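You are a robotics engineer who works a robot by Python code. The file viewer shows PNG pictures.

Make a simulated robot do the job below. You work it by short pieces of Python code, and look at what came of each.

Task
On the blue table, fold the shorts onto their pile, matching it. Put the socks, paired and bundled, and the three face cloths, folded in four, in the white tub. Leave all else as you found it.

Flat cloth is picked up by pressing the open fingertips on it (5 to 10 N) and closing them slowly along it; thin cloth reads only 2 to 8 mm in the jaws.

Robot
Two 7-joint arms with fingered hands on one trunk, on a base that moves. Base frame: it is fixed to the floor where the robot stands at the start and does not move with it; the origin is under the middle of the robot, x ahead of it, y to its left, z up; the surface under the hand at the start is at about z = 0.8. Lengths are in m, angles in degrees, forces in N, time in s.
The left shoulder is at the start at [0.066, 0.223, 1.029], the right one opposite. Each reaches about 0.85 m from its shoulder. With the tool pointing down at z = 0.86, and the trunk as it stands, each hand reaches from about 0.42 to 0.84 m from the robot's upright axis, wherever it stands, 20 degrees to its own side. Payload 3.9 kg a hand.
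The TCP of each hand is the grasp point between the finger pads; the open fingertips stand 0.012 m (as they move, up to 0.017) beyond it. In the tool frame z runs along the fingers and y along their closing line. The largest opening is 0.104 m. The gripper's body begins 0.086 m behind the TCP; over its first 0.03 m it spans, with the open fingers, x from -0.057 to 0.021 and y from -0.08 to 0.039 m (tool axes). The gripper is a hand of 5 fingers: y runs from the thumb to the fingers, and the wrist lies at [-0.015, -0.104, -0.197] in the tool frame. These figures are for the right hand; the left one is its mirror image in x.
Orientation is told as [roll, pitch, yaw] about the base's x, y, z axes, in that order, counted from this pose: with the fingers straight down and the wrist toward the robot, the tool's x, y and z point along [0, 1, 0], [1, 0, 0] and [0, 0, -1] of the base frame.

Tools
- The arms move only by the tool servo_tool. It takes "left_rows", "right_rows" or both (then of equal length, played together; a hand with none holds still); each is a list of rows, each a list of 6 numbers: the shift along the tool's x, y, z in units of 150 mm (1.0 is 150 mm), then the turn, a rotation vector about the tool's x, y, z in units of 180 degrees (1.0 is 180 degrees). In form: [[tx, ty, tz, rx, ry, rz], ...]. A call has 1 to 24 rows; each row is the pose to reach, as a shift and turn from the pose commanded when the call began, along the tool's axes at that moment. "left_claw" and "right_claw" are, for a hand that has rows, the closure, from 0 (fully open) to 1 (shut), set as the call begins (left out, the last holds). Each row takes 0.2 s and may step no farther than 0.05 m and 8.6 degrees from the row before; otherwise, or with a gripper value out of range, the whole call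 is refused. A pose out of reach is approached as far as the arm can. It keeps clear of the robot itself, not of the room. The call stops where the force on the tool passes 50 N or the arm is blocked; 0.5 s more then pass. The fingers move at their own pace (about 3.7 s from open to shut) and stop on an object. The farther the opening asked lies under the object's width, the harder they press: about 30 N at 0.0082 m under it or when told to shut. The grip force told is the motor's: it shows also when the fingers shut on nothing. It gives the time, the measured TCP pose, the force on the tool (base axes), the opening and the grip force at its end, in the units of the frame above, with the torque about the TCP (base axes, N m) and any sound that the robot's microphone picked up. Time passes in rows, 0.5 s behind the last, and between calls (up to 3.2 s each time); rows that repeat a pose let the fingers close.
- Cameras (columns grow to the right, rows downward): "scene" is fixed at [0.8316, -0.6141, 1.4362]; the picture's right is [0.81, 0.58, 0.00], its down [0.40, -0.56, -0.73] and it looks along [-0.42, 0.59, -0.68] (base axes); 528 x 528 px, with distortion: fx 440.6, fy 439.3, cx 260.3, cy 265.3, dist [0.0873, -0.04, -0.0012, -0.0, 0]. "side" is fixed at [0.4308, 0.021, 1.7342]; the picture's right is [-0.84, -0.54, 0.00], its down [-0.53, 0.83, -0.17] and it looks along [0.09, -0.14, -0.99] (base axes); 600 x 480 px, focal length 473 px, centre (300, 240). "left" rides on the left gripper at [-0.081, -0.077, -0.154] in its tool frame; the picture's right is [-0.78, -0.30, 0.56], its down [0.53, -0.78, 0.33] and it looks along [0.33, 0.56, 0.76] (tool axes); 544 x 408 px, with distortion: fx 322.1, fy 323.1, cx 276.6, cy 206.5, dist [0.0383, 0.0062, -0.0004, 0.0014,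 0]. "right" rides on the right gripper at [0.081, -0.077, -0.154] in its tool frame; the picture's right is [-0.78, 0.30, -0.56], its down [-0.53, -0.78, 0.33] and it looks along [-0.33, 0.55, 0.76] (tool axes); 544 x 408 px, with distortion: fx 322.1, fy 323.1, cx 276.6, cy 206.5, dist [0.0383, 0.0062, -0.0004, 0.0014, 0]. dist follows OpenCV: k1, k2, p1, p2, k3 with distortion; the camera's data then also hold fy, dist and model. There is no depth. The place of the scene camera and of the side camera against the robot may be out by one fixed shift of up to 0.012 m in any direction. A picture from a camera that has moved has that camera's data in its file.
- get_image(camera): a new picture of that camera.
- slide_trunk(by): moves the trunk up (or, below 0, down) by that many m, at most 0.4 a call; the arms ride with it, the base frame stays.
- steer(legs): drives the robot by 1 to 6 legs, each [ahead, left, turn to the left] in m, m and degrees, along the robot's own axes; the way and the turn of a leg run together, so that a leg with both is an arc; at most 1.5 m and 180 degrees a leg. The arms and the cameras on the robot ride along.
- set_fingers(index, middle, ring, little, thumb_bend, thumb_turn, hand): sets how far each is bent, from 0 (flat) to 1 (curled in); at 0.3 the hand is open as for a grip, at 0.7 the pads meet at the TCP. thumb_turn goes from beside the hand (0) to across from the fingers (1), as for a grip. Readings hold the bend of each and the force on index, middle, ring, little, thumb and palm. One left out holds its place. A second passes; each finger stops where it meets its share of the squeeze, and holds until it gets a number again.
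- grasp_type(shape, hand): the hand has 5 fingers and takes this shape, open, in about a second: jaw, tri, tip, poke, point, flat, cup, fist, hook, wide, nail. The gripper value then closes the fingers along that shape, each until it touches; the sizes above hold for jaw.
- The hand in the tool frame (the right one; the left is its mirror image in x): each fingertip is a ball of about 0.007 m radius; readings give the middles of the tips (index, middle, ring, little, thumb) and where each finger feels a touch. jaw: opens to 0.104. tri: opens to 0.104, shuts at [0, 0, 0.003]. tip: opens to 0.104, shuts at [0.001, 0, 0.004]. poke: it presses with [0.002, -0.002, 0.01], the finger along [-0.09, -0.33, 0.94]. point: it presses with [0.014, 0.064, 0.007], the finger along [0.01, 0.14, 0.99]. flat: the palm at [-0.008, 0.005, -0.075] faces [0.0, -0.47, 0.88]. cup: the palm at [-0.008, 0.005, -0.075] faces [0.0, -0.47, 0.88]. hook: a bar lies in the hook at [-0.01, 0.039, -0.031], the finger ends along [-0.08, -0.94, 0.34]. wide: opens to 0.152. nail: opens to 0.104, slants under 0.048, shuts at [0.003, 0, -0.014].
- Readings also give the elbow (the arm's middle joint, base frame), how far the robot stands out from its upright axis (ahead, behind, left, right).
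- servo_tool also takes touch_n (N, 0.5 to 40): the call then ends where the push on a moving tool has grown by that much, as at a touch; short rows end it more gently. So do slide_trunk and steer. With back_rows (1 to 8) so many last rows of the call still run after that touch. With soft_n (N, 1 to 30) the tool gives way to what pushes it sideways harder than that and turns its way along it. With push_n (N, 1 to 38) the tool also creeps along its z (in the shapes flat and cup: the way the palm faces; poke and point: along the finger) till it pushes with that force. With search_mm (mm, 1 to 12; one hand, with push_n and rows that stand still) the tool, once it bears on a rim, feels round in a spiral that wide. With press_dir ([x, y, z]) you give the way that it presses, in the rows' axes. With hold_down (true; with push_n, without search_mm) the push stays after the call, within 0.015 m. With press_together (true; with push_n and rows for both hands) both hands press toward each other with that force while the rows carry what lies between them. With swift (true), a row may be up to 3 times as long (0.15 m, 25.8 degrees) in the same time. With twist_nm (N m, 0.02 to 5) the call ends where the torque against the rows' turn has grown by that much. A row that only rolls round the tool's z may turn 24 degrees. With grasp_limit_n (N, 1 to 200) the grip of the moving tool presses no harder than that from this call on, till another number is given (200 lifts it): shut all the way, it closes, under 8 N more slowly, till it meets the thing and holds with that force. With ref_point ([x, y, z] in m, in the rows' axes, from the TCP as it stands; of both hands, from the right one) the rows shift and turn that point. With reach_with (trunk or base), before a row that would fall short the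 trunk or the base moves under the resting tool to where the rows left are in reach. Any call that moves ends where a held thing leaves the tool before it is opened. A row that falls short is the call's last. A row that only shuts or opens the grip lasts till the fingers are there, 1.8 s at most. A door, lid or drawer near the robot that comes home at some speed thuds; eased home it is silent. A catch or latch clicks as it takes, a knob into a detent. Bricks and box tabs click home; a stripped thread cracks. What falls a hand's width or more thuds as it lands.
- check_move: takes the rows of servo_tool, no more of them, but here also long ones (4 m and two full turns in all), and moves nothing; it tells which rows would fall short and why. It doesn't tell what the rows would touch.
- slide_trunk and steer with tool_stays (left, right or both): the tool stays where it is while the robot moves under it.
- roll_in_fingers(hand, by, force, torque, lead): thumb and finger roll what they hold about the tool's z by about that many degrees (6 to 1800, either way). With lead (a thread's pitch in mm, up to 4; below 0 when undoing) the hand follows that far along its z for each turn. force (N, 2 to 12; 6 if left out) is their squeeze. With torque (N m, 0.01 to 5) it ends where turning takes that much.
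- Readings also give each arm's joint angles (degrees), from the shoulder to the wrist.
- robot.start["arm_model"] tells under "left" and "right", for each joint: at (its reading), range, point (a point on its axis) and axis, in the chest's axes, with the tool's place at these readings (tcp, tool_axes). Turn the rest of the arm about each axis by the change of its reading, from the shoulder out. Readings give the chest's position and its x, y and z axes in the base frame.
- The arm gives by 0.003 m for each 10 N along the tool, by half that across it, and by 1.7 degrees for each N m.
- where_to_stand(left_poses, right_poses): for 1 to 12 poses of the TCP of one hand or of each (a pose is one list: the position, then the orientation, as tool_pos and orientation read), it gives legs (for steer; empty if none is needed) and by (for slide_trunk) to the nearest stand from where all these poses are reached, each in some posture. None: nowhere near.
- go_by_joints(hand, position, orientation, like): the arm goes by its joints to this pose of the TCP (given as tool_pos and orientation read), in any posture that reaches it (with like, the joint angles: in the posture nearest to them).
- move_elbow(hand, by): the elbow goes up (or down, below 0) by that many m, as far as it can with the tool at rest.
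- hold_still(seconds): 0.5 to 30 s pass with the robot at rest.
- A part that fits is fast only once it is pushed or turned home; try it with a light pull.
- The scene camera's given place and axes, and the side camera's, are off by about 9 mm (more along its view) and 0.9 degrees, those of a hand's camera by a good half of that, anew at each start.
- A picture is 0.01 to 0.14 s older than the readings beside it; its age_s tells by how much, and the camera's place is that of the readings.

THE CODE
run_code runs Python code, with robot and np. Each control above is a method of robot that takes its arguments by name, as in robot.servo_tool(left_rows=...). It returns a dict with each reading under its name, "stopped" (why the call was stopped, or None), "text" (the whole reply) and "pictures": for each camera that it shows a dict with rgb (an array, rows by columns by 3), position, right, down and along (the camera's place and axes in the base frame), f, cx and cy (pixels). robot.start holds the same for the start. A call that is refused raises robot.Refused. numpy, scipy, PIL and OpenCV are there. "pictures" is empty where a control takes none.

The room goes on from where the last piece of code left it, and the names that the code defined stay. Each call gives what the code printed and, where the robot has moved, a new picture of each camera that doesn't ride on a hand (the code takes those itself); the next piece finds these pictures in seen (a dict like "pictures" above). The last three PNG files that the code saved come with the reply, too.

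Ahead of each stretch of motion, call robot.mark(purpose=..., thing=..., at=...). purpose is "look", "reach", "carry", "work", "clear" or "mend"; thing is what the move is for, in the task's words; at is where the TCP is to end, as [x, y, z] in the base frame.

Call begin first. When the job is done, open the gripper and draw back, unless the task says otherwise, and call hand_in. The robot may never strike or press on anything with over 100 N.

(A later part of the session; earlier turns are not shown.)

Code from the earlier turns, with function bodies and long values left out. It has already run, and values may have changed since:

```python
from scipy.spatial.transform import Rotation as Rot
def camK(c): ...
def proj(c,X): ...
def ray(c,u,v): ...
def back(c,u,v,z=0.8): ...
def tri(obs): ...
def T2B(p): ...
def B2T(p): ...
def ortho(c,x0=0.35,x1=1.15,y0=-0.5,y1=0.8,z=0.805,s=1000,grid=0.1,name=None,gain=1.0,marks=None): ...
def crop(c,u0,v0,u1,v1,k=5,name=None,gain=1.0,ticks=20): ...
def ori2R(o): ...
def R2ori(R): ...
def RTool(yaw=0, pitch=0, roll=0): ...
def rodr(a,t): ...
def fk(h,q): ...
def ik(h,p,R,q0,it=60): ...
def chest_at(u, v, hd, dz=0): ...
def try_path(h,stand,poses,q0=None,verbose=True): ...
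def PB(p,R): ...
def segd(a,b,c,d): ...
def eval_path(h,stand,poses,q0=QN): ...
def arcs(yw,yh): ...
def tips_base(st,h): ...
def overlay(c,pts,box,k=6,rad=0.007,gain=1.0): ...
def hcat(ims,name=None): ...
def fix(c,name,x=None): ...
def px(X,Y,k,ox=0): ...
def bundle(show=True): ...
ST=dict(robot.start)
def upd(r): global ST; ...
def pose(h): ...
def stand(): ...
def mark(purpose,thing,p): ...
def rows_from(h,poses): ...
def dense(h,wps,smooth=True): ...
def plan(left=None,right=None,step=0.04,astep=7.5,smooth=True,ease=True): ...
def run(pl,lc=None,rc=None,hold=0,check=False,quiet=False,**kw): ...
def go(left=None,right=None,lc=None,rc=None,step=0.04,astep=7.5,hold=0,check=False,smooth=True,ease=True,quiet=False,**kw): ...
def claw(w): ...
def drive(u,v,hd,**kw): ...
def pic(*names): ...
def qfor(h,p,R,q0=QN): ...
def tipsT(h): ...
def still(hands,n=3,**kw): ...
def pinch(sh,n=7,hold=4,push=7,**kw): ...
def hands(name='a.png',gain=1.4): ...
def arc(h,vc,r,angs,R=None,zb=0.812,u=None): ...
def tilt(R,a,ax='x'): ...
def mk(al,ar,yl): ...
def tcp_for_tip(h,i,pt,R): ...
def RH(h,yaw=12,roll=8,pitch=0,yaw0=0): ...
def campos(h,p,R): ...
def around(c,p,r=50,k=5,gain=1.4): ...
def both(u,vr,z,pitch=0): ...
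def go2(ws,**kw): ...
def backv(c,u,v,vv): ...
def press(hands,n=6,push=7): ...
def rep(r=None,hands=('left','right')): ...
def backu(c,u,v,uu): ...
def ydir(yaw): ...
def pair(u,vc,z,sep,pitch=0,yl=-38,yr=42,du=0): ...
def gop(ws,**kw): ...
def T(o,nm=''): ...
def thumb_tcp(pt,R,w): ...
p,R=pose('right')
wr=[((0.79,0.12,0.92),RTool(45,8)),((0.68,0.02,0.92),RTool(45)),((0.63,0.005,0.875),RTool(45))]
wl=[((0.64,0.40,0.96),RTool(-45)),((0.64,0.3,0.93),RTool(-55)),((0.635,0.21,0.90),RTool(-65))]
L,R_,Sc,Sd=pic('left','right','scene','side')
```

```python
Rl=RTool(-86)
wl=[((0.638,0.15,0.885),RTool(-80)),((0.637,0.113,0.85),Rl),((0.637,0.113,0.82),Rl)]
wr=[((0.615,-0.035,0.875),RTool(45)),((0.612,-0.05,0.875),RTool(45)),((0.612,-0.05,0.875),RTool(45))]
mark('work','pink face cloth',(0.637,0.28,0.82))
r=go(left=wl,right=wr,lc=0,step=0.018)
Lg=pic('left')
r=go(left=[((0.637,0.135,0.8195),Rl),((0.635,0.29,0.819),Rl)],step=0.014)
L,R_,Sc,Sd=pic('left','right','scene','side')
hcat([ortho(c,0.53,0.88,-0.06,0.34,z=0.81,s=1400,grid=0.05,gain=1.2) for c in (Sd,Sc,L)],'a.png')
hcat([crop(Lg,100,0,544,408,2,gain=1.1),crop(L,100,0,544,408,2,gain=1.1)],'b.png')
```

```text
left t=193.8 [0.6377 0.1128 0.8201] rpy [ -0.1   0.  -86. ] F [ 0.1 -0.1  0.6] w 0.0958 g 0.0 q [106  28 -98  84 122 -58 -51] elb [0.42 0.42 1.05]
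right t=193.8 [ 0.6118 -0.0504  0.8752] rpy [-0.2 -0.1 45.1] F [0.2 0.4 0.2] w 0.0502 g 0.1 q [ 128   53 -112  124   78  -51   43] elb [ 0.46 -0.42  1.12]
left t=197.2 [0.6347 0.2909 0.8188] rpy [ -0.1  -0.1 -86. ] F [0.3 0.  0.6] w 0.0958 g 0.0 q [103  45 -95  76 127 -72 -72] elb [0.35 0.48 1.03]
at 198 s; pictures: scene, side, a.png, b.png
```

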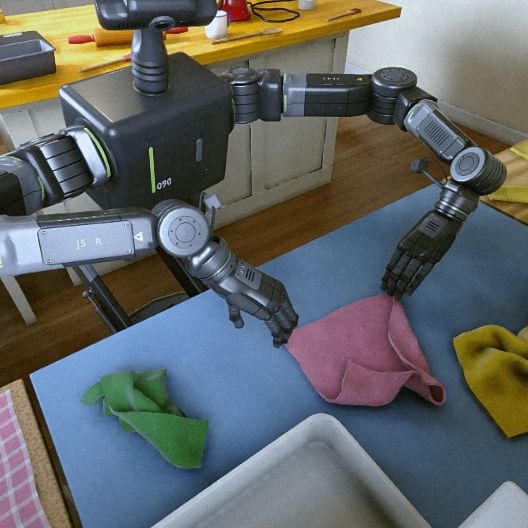

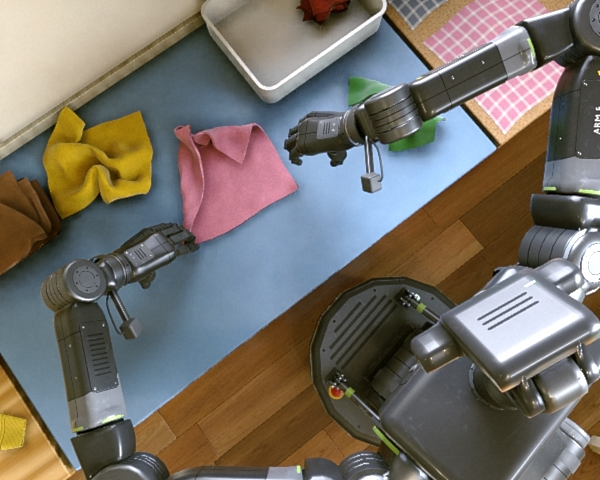

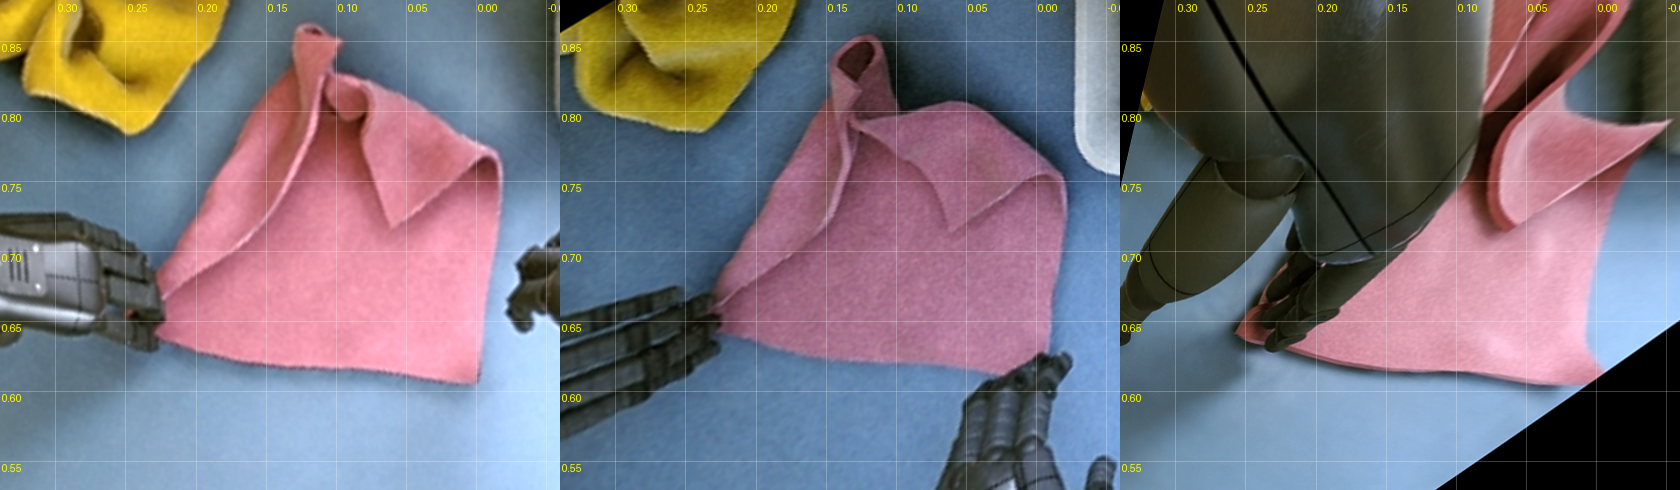

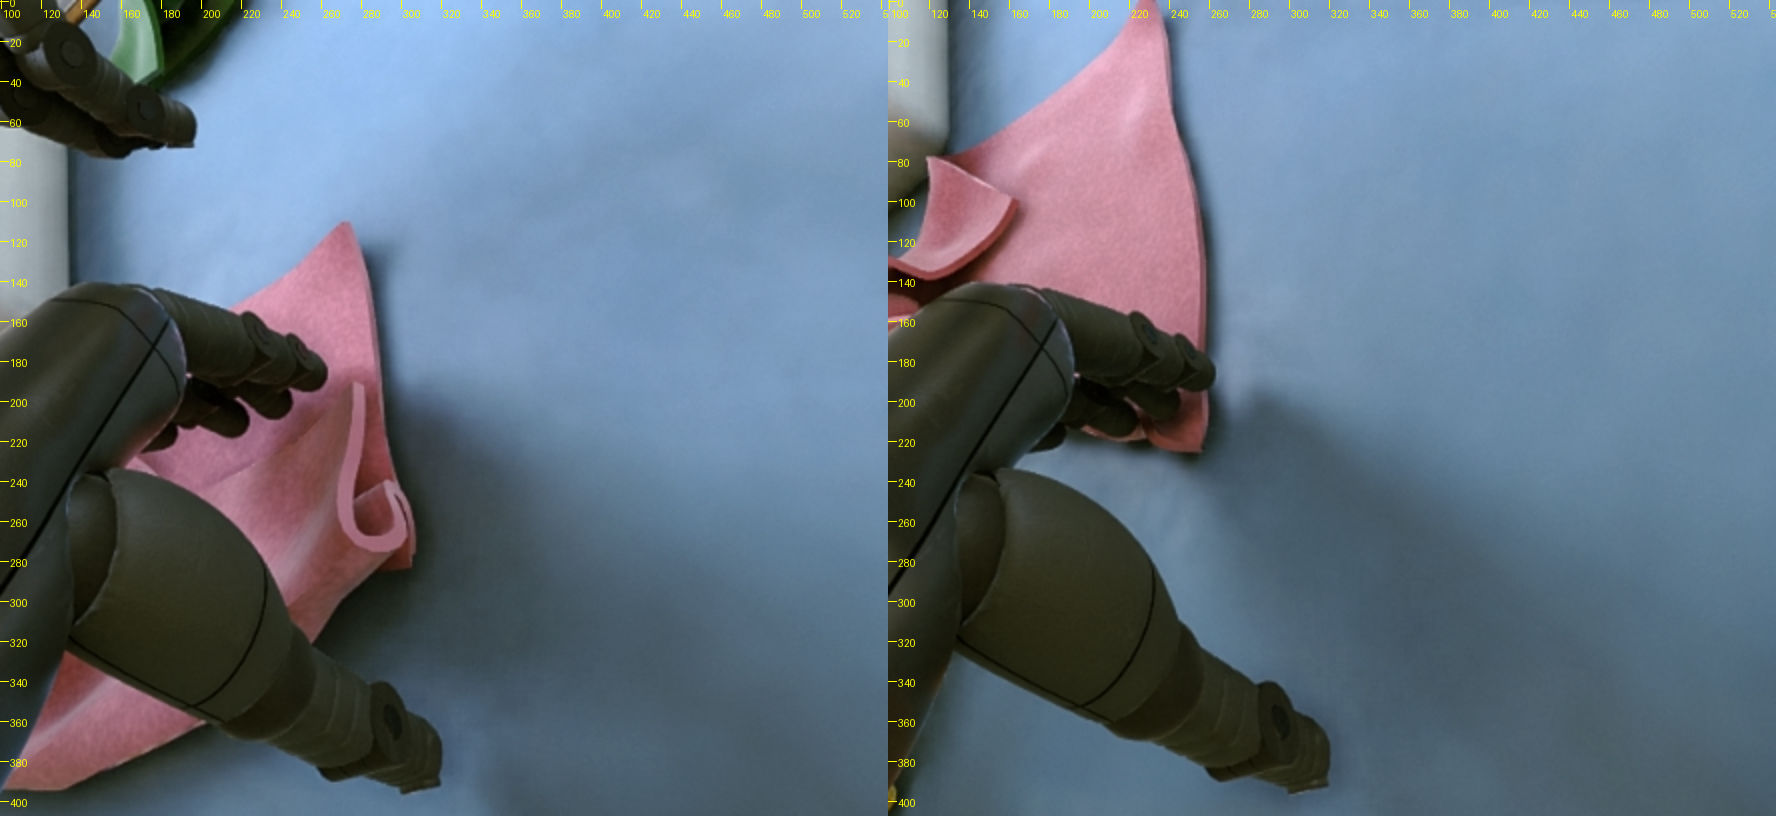

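```python
mark('work','pink face cloth',(0.705,0.31,0.82))
r=go(left=[((0.645,0.28,0.86),Rl),((0.70,0.175,0.86),Rl),((0.705,0.168,0.82),Rl)],step=0.02,quiet=True)
r=go(left=[((0.705,0.19,0.8195),Rl),((0.705,0.315,0.819),Rl)],step=0.014)
L,R_,Sc,Sd=pic('left','right','scene','side')
hcat([ortho(c,0.53,0.9,-0.06,0.34,z=0.81,s=1400,grid=0.05,gain=1.2) for c in (Sd,Sc,L)],'a.png')
```

```text
left t=205.0 [0.7049 0.3143 0.819 ] rpy [ -0.4   0.  -86.2] F [0.3 0.1 0.9] w 0.0958 g 0.0 q [101  30 -92  46 128 -83 -84] elb [0.41 0.43 1.03]
at 206 s; pictures: scene, side, a.png
```

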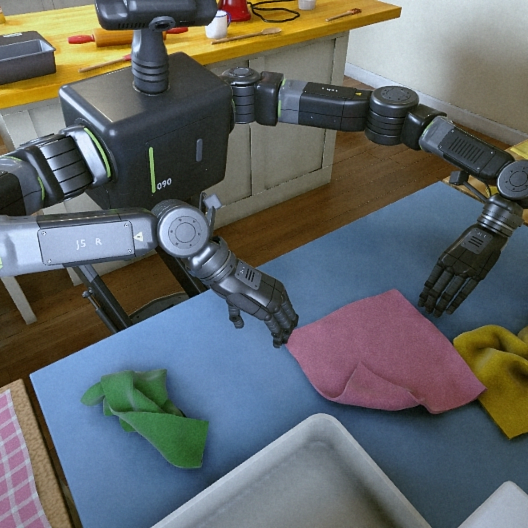

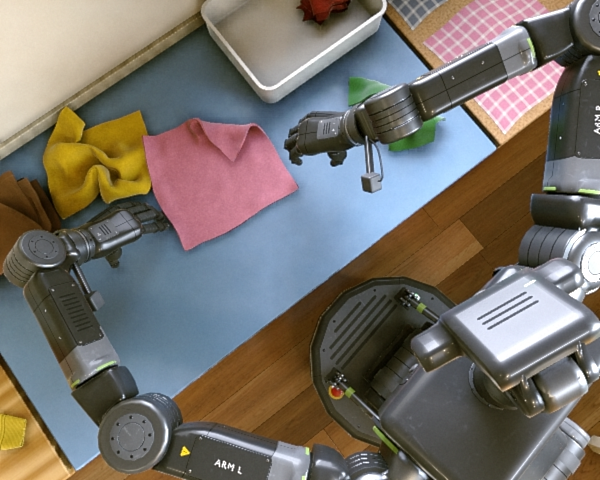

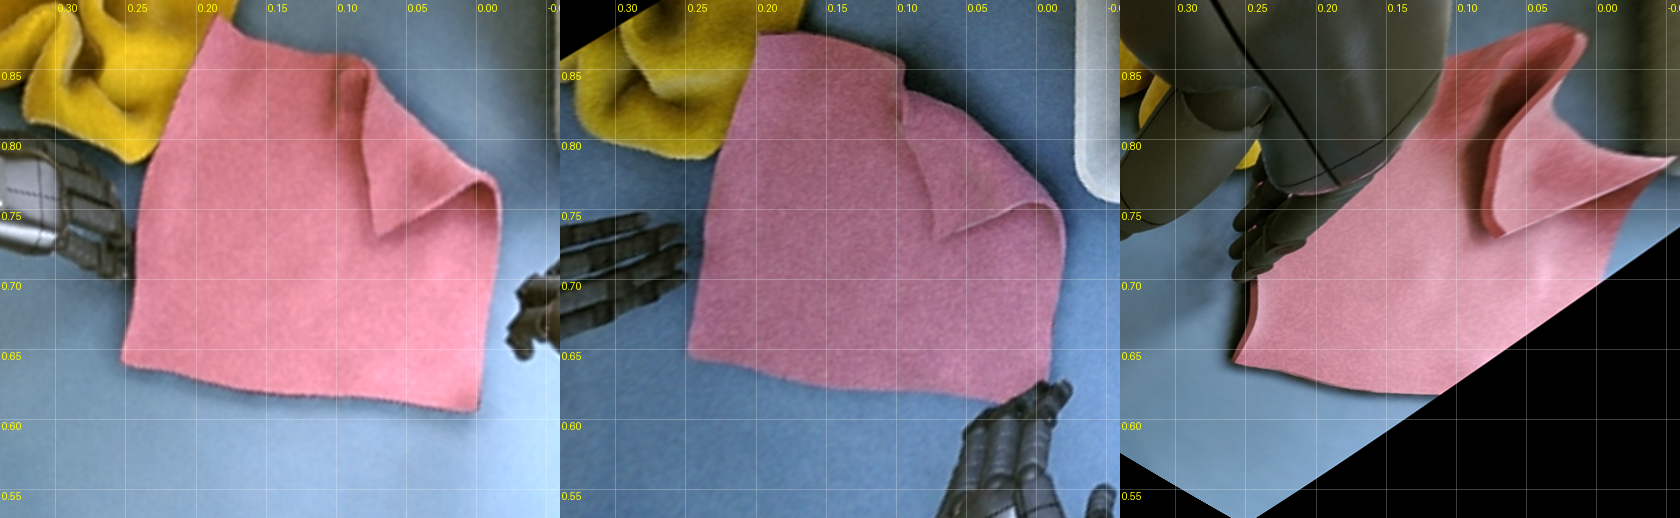

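```python
wl=[((0.70,0.30,0.87),RTool(-72)),((0.678,0.217,0.86),RTool(-17)),((0.678,0.217,0.822),RTool(-17))]
wr=[((0.625,-0.03,0.875),RTool(35)),((0.652,0.025,0.86),RTool(1)),((0.652,0.025,0.822),RTool(1))]
mark('reach','pink face cloth',(0.652,0.025,0.815))
r=go(left=wl,right=wr,lc=claw(0.05),rc=claw(0.05),step=0.025)
r=press(('left','right'),5,8)
L0_,R0_=pic('left','right')
r=pinch({'left':(0,0,0),'right':(0,0,0)},n=1,hold=1,push=8)
print(ST['left_fingertips'],ST['right_fingertips'])
L,R_=hands()
hcat([around(L0_,[0.678,0.217,0.81],110,3),around(R0_,[0.652,0.025,0.81],110,3)],'b.png')
```

```text
left t=209.4 [0.6779 0.2171 0.8215] rpy [  0.2  -0.1 -16.7] F [ 0.  -0.1  1. ] w 0.0486 g 0.0 q [ 123   36 -122  101   77  -39   47] elb [0.37 0.45 1.12]
right t=209.4 [0.6524 0.0245 0.8211] rpy [-0.2  0.2  1.2] F [0.4 0.5 0.1] w 0.0502 g 0.0 q [ 120   25 -114  112   62  -74  102] elb [ 0.53 -0.28  1.12]
left t=210.6 [0.6779 0.2172 0.8143] rpy [  0.1  -0.4 -16.7] F [-0.6  0.1  7.6] w 0.0494 g 0.0 q [ 122   36 -122  100   75  -39   48] elb [0.37 0.45 1.12]
right t=210.6 [0.6526 0.0246 0.8139] rpy [-0.1  0.   1.2] F [ 0.2 -0.2  8. ] w 0.0505 g 0.1 q [ 119   25 -114  111   61  -74  103] elb [ 0.53 -0.28  1.12]
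left t=213.8 [0.6772 0.216  0.8147] rpy [  0.   -0.4 -16.7] F [-1.7 -0.8  8. ] w 0.0 g 30.3 q [ 122   36 -122  100   75  -39   47] elb [0.37 0.45 1.12]
right t=213.8 [0.6524 0.0256 0.8141] rpy [-0.  -0.1  1.3] F [-0.3  1.5  9.2] w 0.0 g 30.5 q [ 119   25 -114  111   61  -74  103] elb [ 0.53 -0.28  1.12]
[[-0.0064, 0.0048, 0.0041], [0.0121, 0.0042, 0.0028], [0.0267, 0.0001, 0.0], [0.0426, 0.0023, -0.012], [-0.0001, -0.011, 0.0031]] [[0.0053, 0.0044, 0.0043], [-0.0073, 0.0032, 0.0034], [-0.0281, 0.0004, -0.0002], [-0.0423, 0.0014, -0.0117], [0.001, -0.0116, 0.0026]]
at 214 s; pictures: scene, side, a.png, b.png
```

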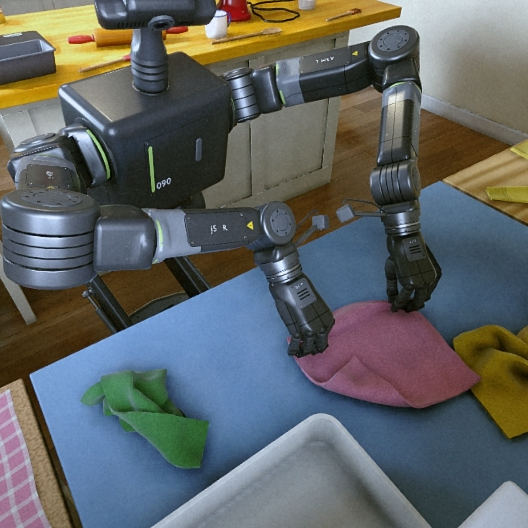

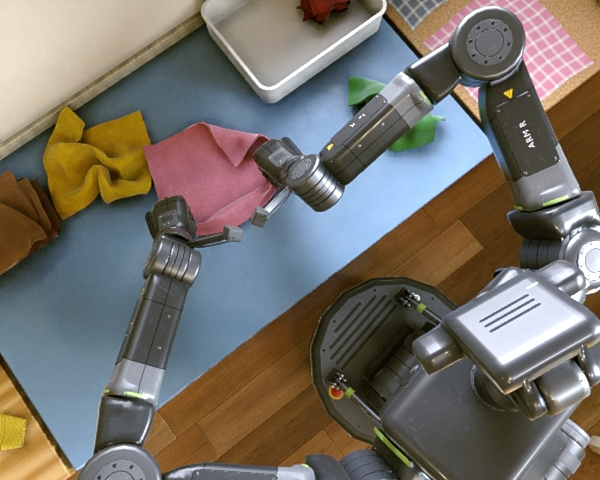

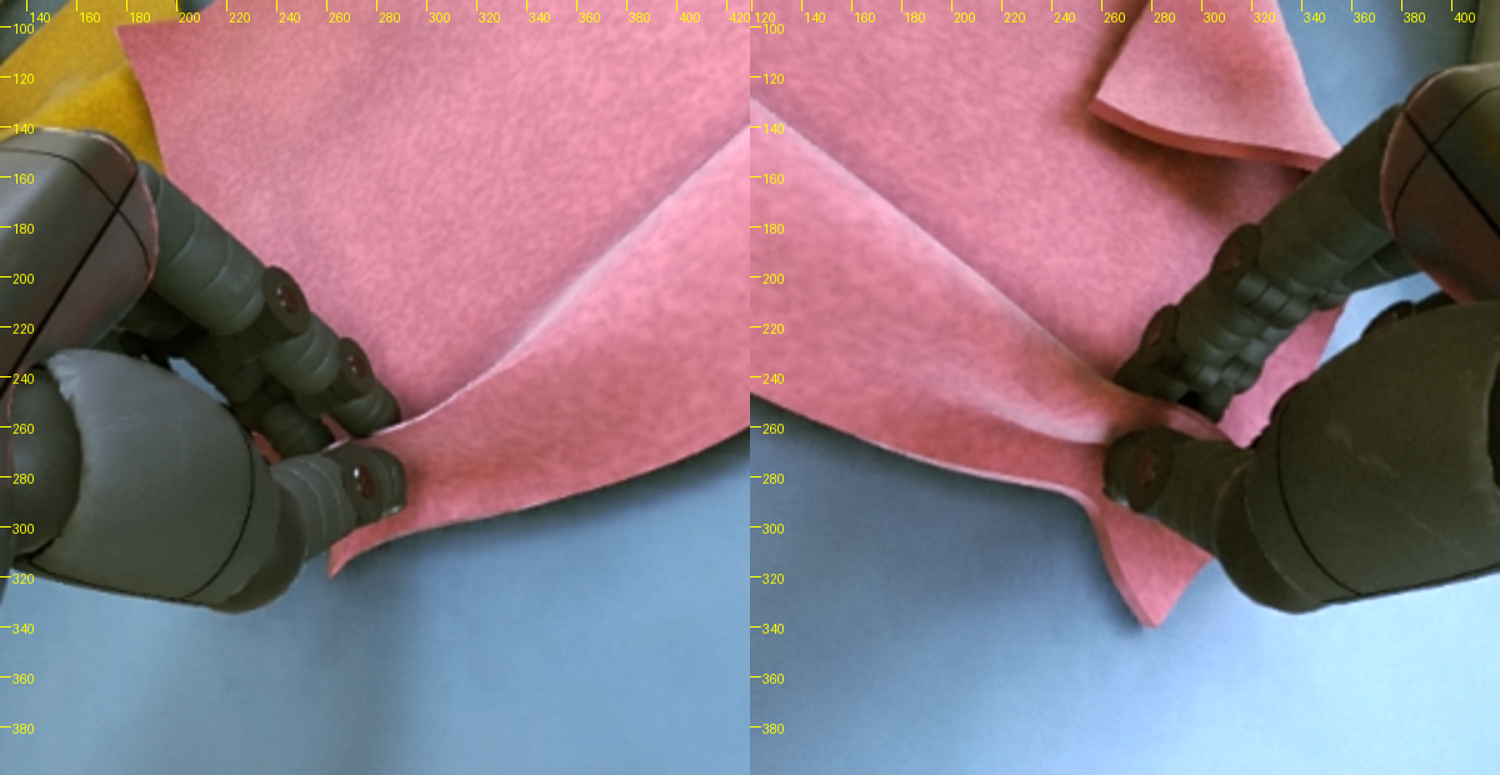

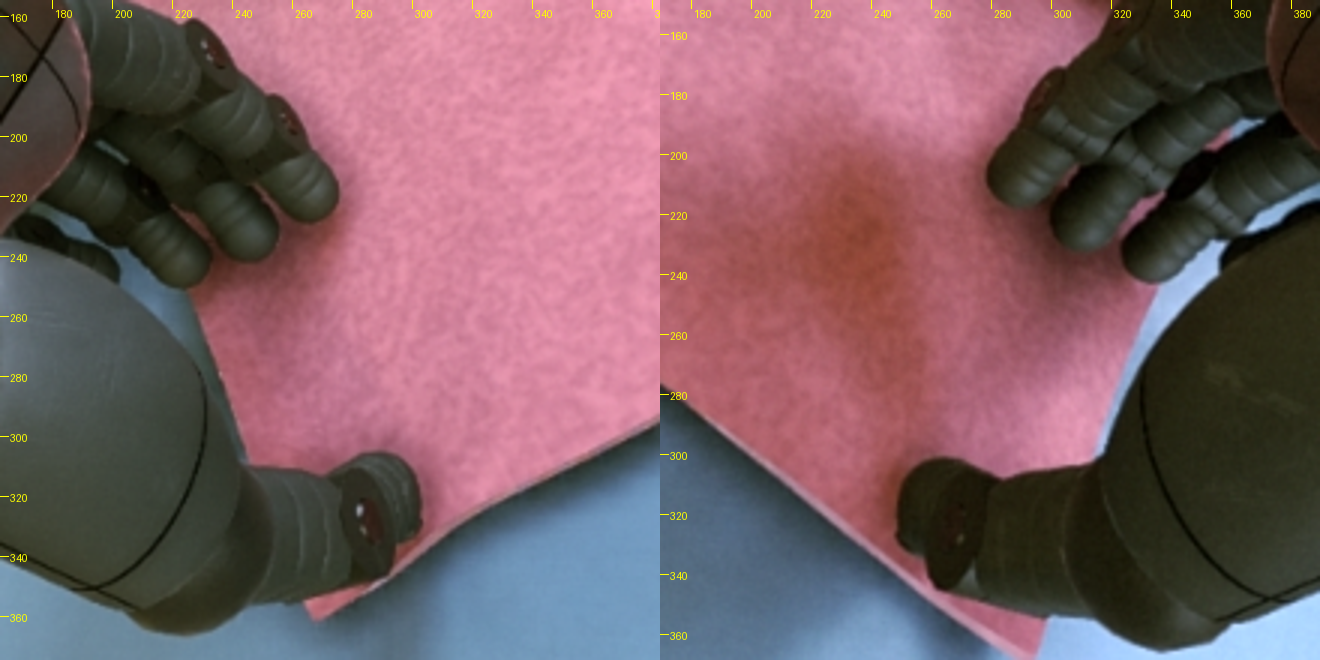

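```python
def pr(u,vc,z,pitch=0,sep=0.19,y0=0): 
    e=np.array([-np.sin(np.radians(y0)),np.cos(np.radians(y0)),0]);c=np.array([u,vc,z]);Z=Rot.from_euler('z',y0,degrees=True).as_matrix()
    return (c+e*sep/2,Z@tilt(RTool(-9),pitch,'y')),(c-e*sep/2,Z@tilt(RTool(9),pitch,'y'))
ws=[pr(0.66,0.12,0.90,y0=-6),pr(0.61,0.12,1.01,y0=-2),pr(0.535,0.12,1.055)]
gop(ws,check=True)
mark('work','pink face cloth',ws[-1][1][0])
r=gop(ws,step=0.025)
print(ST['left_fingertips'],ST['right_fingertips'])
L,R_,Sd,Sc=pic('left','right','side','scene')
hcat([crop(L,0,0,544,408,1,gain=1.2),crop(R_,0,0,544,408,1,gain=1.2)],'b.png')
hcat([around(Sc,[0.54,0.12,0.95],100,3),around(Sd,[0.54,0.12,0.95],100,3)],'a.png')
```

```text
every row is in reach
left fingertips at the last pose, as now bent (base frame): [[0.578, 0.015, 1.047], [0.587, 0.031, 1.049], [0.591, 0.046, 1.051], [0.6, 0.059, 1.063], [0.568, 0.027, 1.048]]
right fingertips at the last pose, as now bent (base frame): [[0.517, -0.152, 1.046], [0.514, -0.164, 1.048], [0.507, -0.184, 1.051], [0.506, -0.199, 1.063], [0.501, -0.153, 1.048]]
left t=217.2 [0.536  0.2167 1.0506] rpy [ 0.1  0.1 -9.3] F [0.4 0.  0.5] w 0.0 g 29.4 q [ 152   49 -106  117  102  -71   50] elb [0.25 0.49 1.2 ]
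right t=217.2 [0.5354 0.0255 1.0506] rpy [-0.6  0.3  8.8] F [ 0.7  0.4 -0.3] w 0.0 g 30.3 q [145  28 -92 117  96 -89  89] elb [ 0.46 -0.31  1.24]
[[-0.0065, 0.0044, 0.0055], [0.0116, 0.0036, 0.0017], [0.0267, 0.0001, 0.0], [0.0426, 0.0023, -0.012], [-0.0023, -0.0105, 0.0033]] [[0.0053, 0.0044, 0.0043], [-0.007, 0.0034, 0.004], [-0.0281, 0.0004, -0.0002], [-0.0423, 0.0014, -0.0117], [0.001, -0.0116, 0.0026]]
at 218 s; pictures: scene, side, b.png, a.png
```

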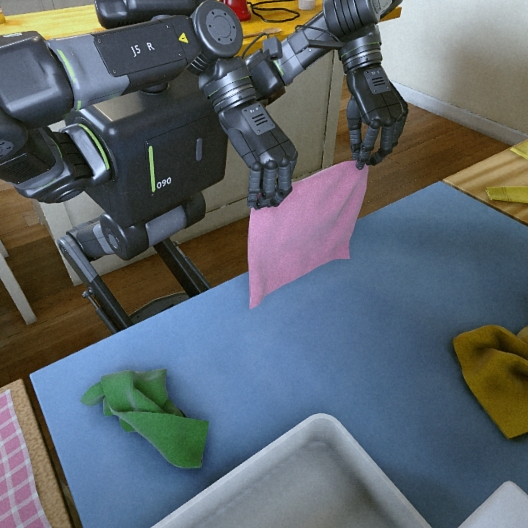

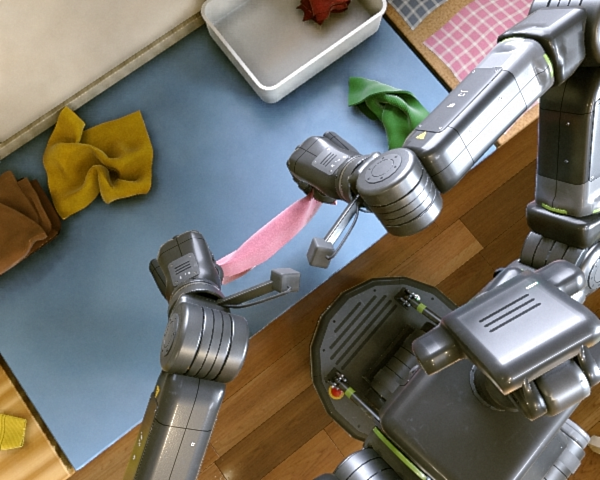

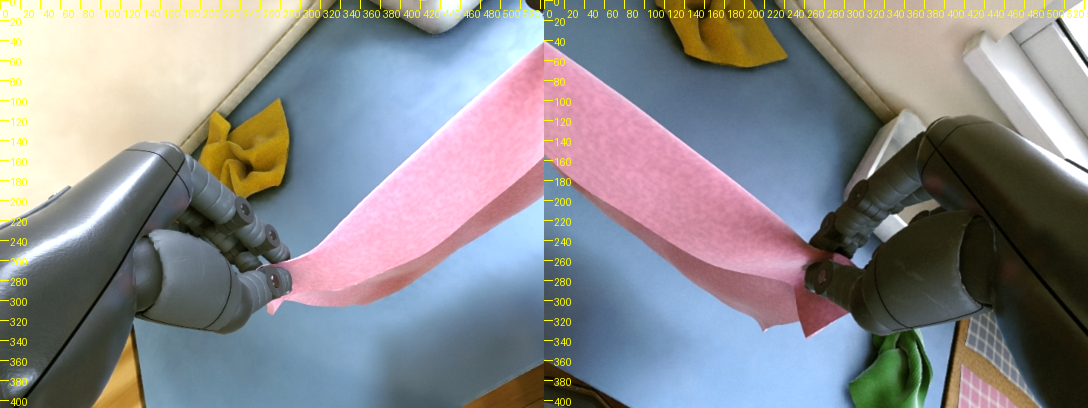

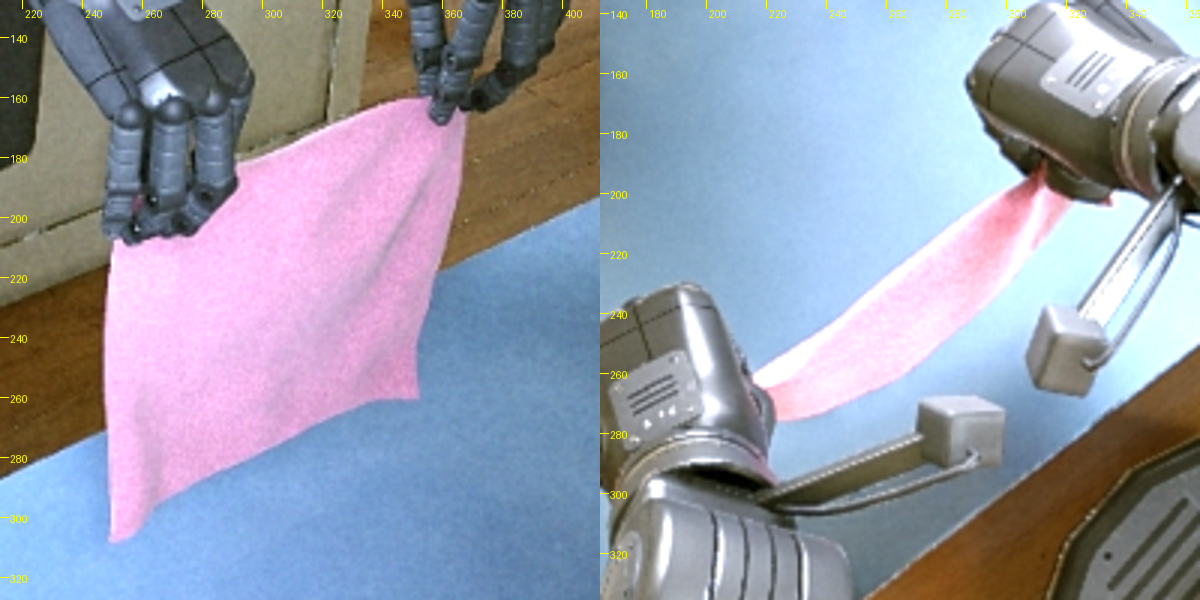

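```python
print(np.round(backu(Sc,251,307,0.525),3),np.round(backu(Sc,351,260,0.54),3))
ws=[pr(0.545,0.12,1.02),pr(0.60,0.12,0.995),pr(0.665,0.12,0.945,-4),pr(0.695,0.12,0.90,-8)]
mark('work','pink face cloth',ws[-1][1][0])
r=gop(ws,step=0.02)
L,R_,Sd,Sc=pic('left','right','side','scene')
hcat([crop(L,0,0,544,408,1,gain=1.2),crop(R_,0,0,544,408,1,gain=1.2)],'b.png')
hcat([ortho(c,0.48,0.78,-0.06,0.30,z=0.806,s=2000,grid=0.02,gain=1.2) for c in (Sd,Sc)],'a.png')
```

```text
[ 0.525 -0.008  0.812] [0.54  0.234 0.814]
left t=220.9 [0.6952 0.215  0.9005] rpy [ 1.4 -7.9 -9. ] F [-0.1  0.1  0.3] w 0.0 g 30.4 q [ 128   38 -116  103   70  -48   59] elb [0.36 0.46 1.14]
right t=220.9 [0.6949 0.0255 0.9002] rpy [-1.  -7.8  9. ] F [0.4 0.6 0.1] w 0.0 g 30.3 q [ 125   29 -109  109   62  -72   89] elb [ 0.52 -0.3   1.15]
at 221 s; pictures: scene, side, b.png, a.png
```

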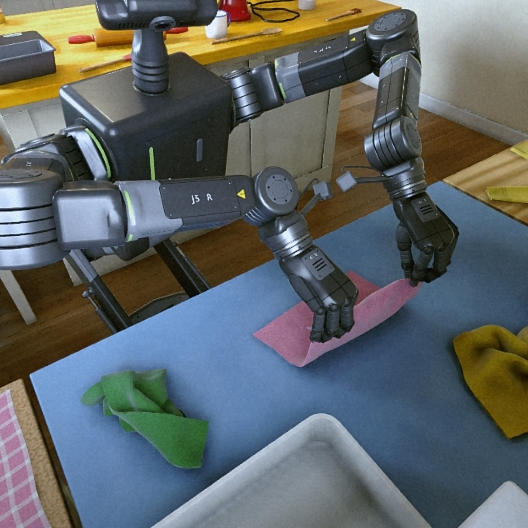

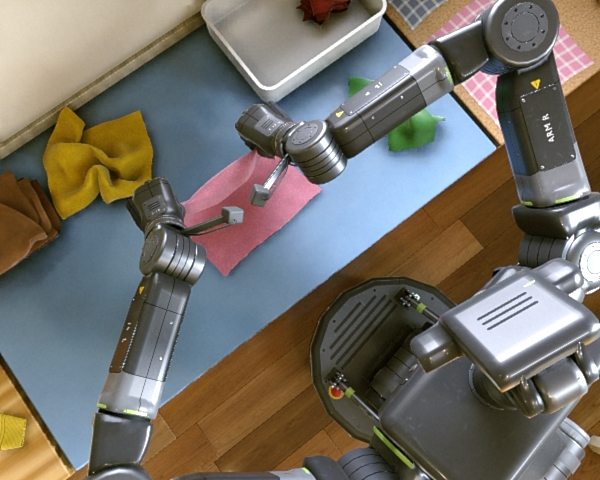

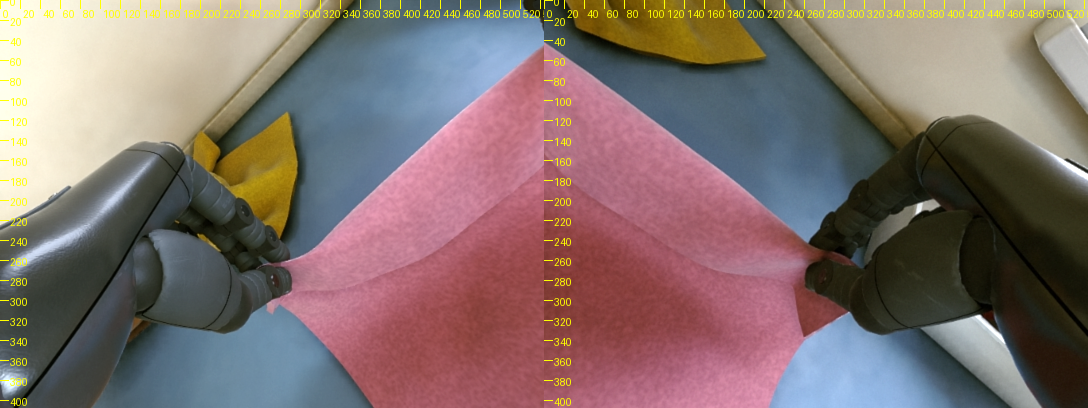

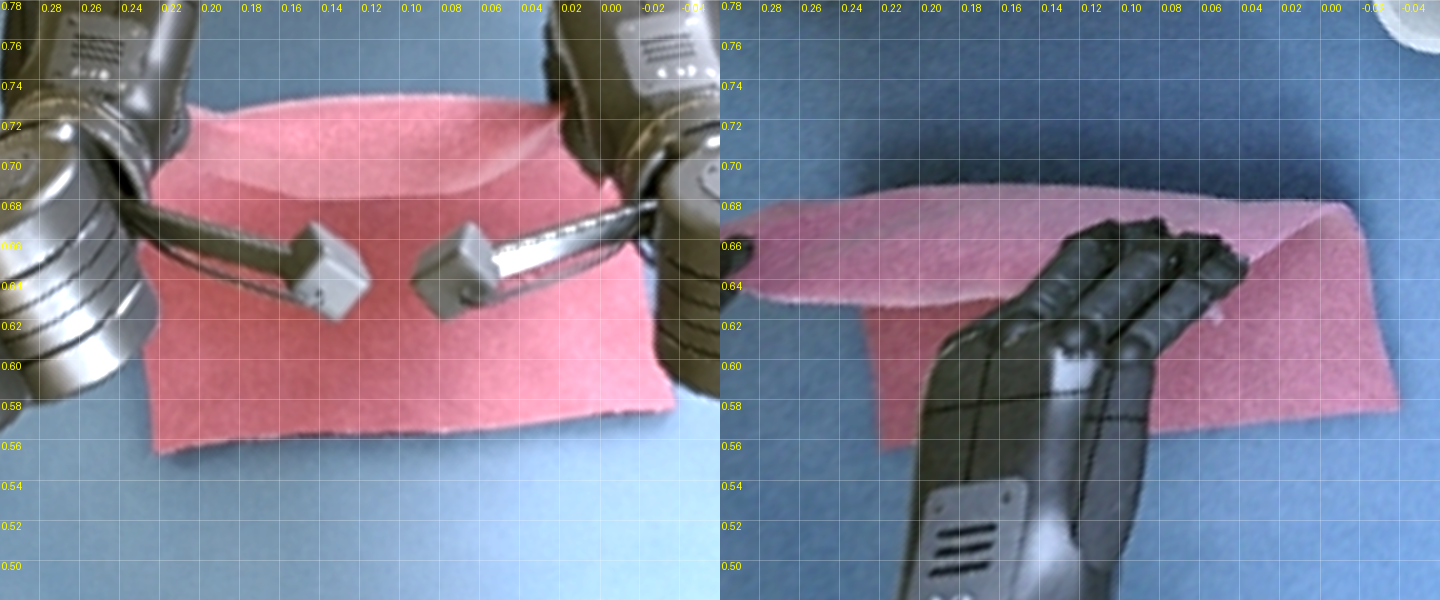

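```python
ws=[pr(0.665,0.113,0.897,-12,y0=4),pr(0.622,0.105,0.865,-16,y0=7),pr(0.597,0.101,0.828,-18,y0=8.5,sep=0.191)]
gop(ws,check=True)
mark('work','pink face cloth',ws[-1][1][0])
r=gop(ws,step=0.016)
L,R_,Sd,Sc=pic('left','right','side','scene')
hcat([crop(L,130,0,544,408,2,gain=1.2),crop(R_,0,0,414,408,2,gain=1.2)],'b.png')
hcat([ortho(c,0.5,0.76,-0.08,0.28,z=0.81,s=1600,grid=0.02,gain=1.2) for c in (Sd,L,R_)],'a.png')
```

```text
every row is in reach
left fingertips at the last pose, as now bent (base frame): [[0.618, -0.021, 0.824], [0.622, -0.003, 0.827], [0.624, 0.012, 0.829], [0.627, 0.028, 0.842], [0.606, -0.012, 0.822]]
right fingertips at the last pose, as now bent (base frame): [[0.584, -0.194, 0.824], [0.582, -0.207, 0.825], [0.577, -0.227, 0.829], [0.574, -0.242, 0.842], [0.567, -0.198, 0.821]]
left t=224.1 [0.5836 0.1954 0.8273] rpy [  2.6 -17.6  -1. ] F [ 0.  -0.3  1.6] w 0.0 g 30.0 q [ 119   42 -120  135   28  -71  100] elb [0.35 0.48 1.1 ]
right t=224.1 [0.6119 0.0069 0.8292] rpy [ -2.7 -17.9  17.8] F [ 0.6 -0.5  4.8] w 0.0 g 30.0 q [ 118   32 -118  133   32  -79  107] elb [ 0.53 -0.32  1.1 ]
at 224 s; pictures: scene, side, b.png, a.png
```

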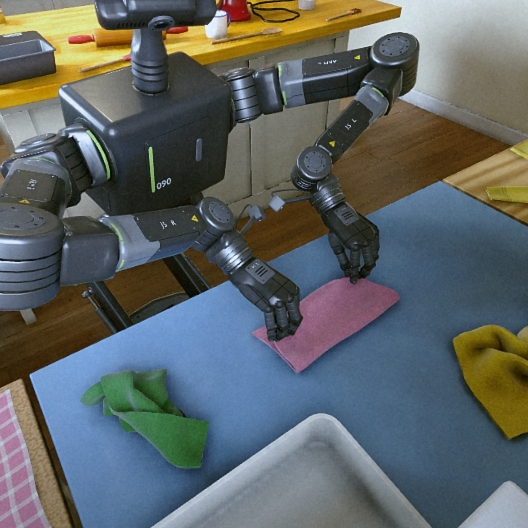

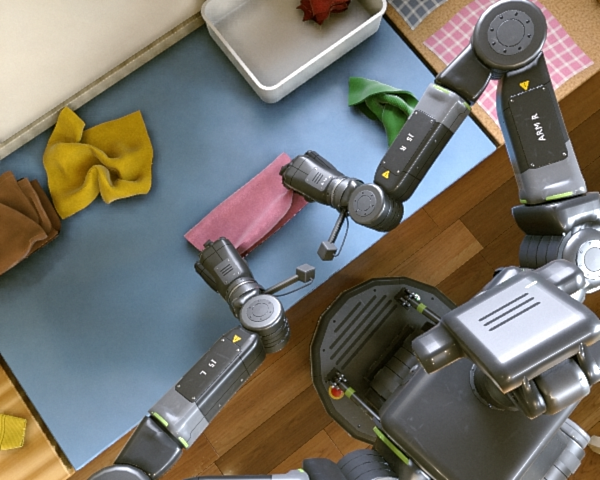

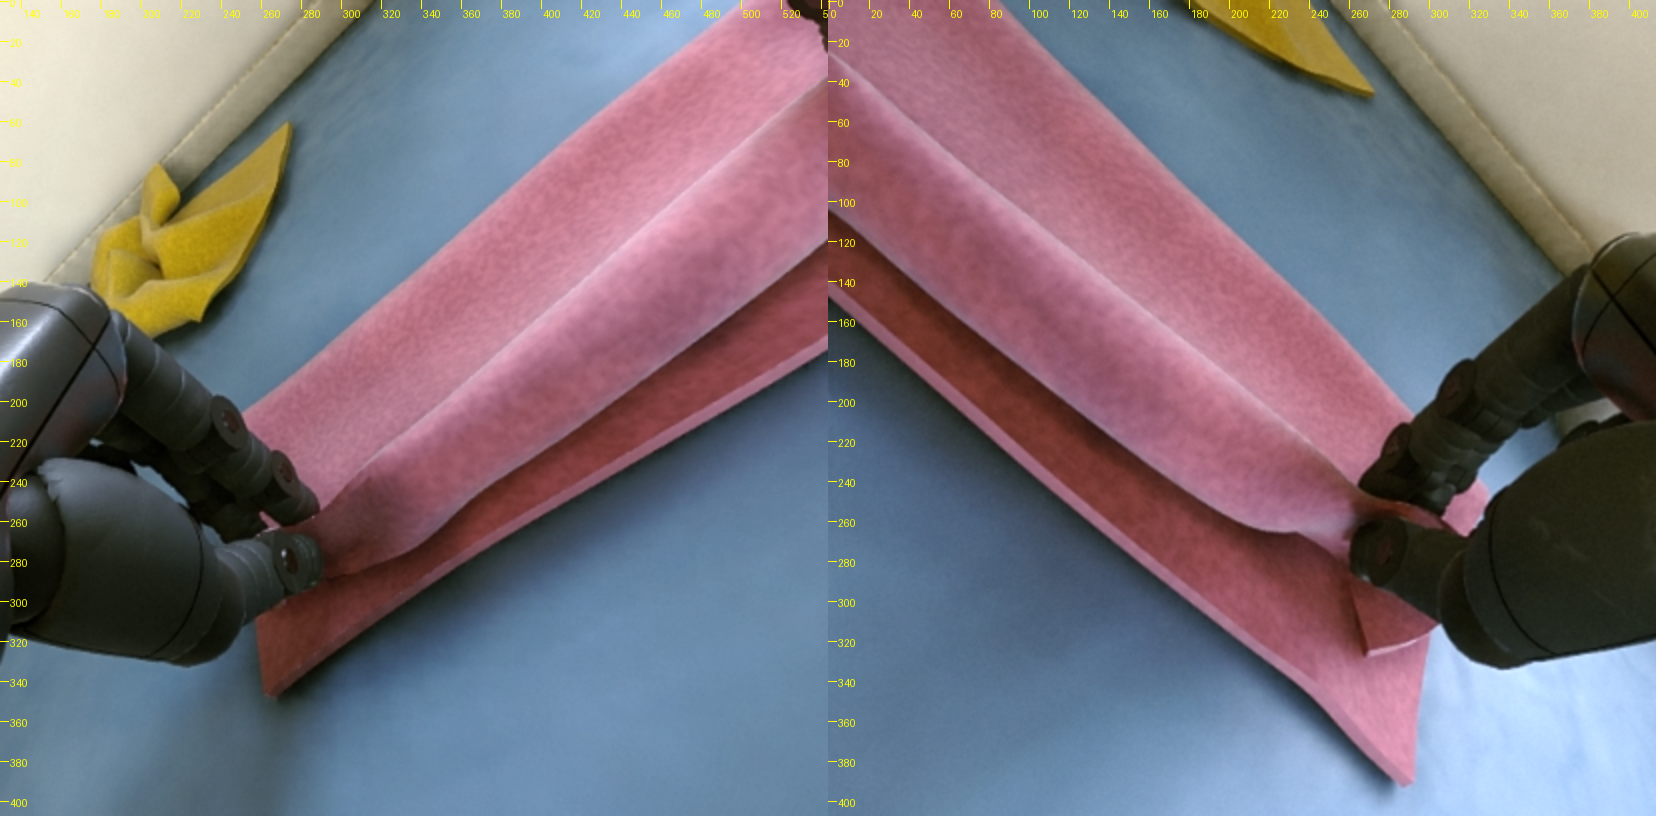

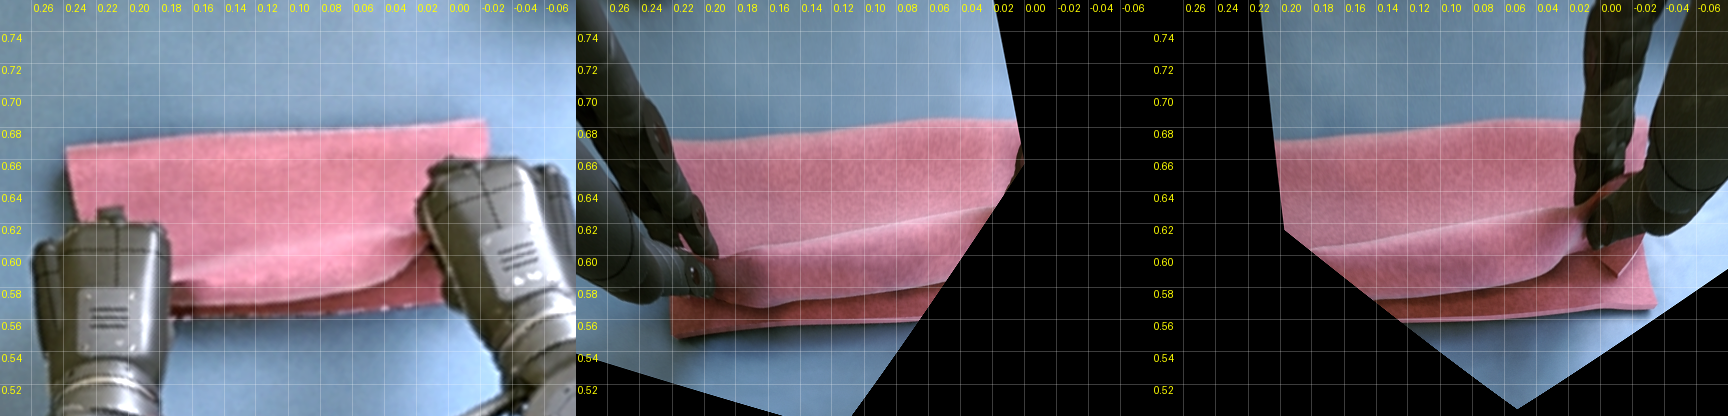

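```python
mark('clear','pink face cloth',(0.59,0.0,0.88))
P_={h:pose(h) for h in('left','right')}
d=np.array([-0.024,-0.003,0.007])
pl={h:[(P_[h][0]+d*(i+1)/8+[0,0,0.002 if h=='right' else 0],P_[h][1]) for i in range(8)] for h in P_}
r=run(pl,lc=claw(0.042),rc=claw(0.042))
wl=[((0.555,0.2,0.875),RTool(-5,-14)),((0.60,0.36,0.93),RTool(-30,0))]
wr=[((0.585,0.0,0.875),RTool(20,-14)),((0.61,0.05,0.885),RTool(92,0))]
mark('reach','pink face cloth',wr[-1][0])
r=go(left=wl,right=wr,rc=claw(0.055),step=0.03)
L,R_,Sd,Sc=pic('left','right','side','scene')
hcat([ortho(c,0.5,0.74,-0.08,0.28,z=0.812,s=1600,grid=0.02,gain=1.2) for c in (Sd,Sc,R_)],'a.png')
hcat([crop(L,130,0,544,408,2,gain=1.2),crop(R_,0,0,414,408,2,gain=1.2)],'b.png')
```

```text
left t=226.6 [0.5592 0.1925 0.8345] rpy [  2.6 -17.7  -0.9] F [0.2 0.2 0.4] w 0.0422 g 0.1 q [ 120   43 -120  140   29  -74  102] elb [0.35 0.48 1.1 ]
right t=226.6 [0.5875 0.0038 0.8365] rpy [ -2.7 -17.8  17.9] F [ 0.5  0.5 -0.1] w 0.0422 g 0.1 q [ 119   32 -117  138   33  -83  110] elb [ 0.53 -0.32  1.11]
left t=229.7 [0.5992 0.3595 0.9308] rpy [ -0.   -0.1 -30. ] F [ 0.2 -0.2  0.5] w 0.0422 g 0.0 q [ 138   63 -118  102  110  -54   -6] elb [0.23 0.53 1.12]
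right t=229.7 [0.6094 0.051  0.8854] rpy [-0.1  0.  92.1] F [0.4 0.6 0.3] w 0.0528 g 0.0 q [ 121   35 -106  101  120  -49  -26] elb [ 0.52 -0.34  1.11]
at 230 s; pictures: scene, side, a.png, b.png
```

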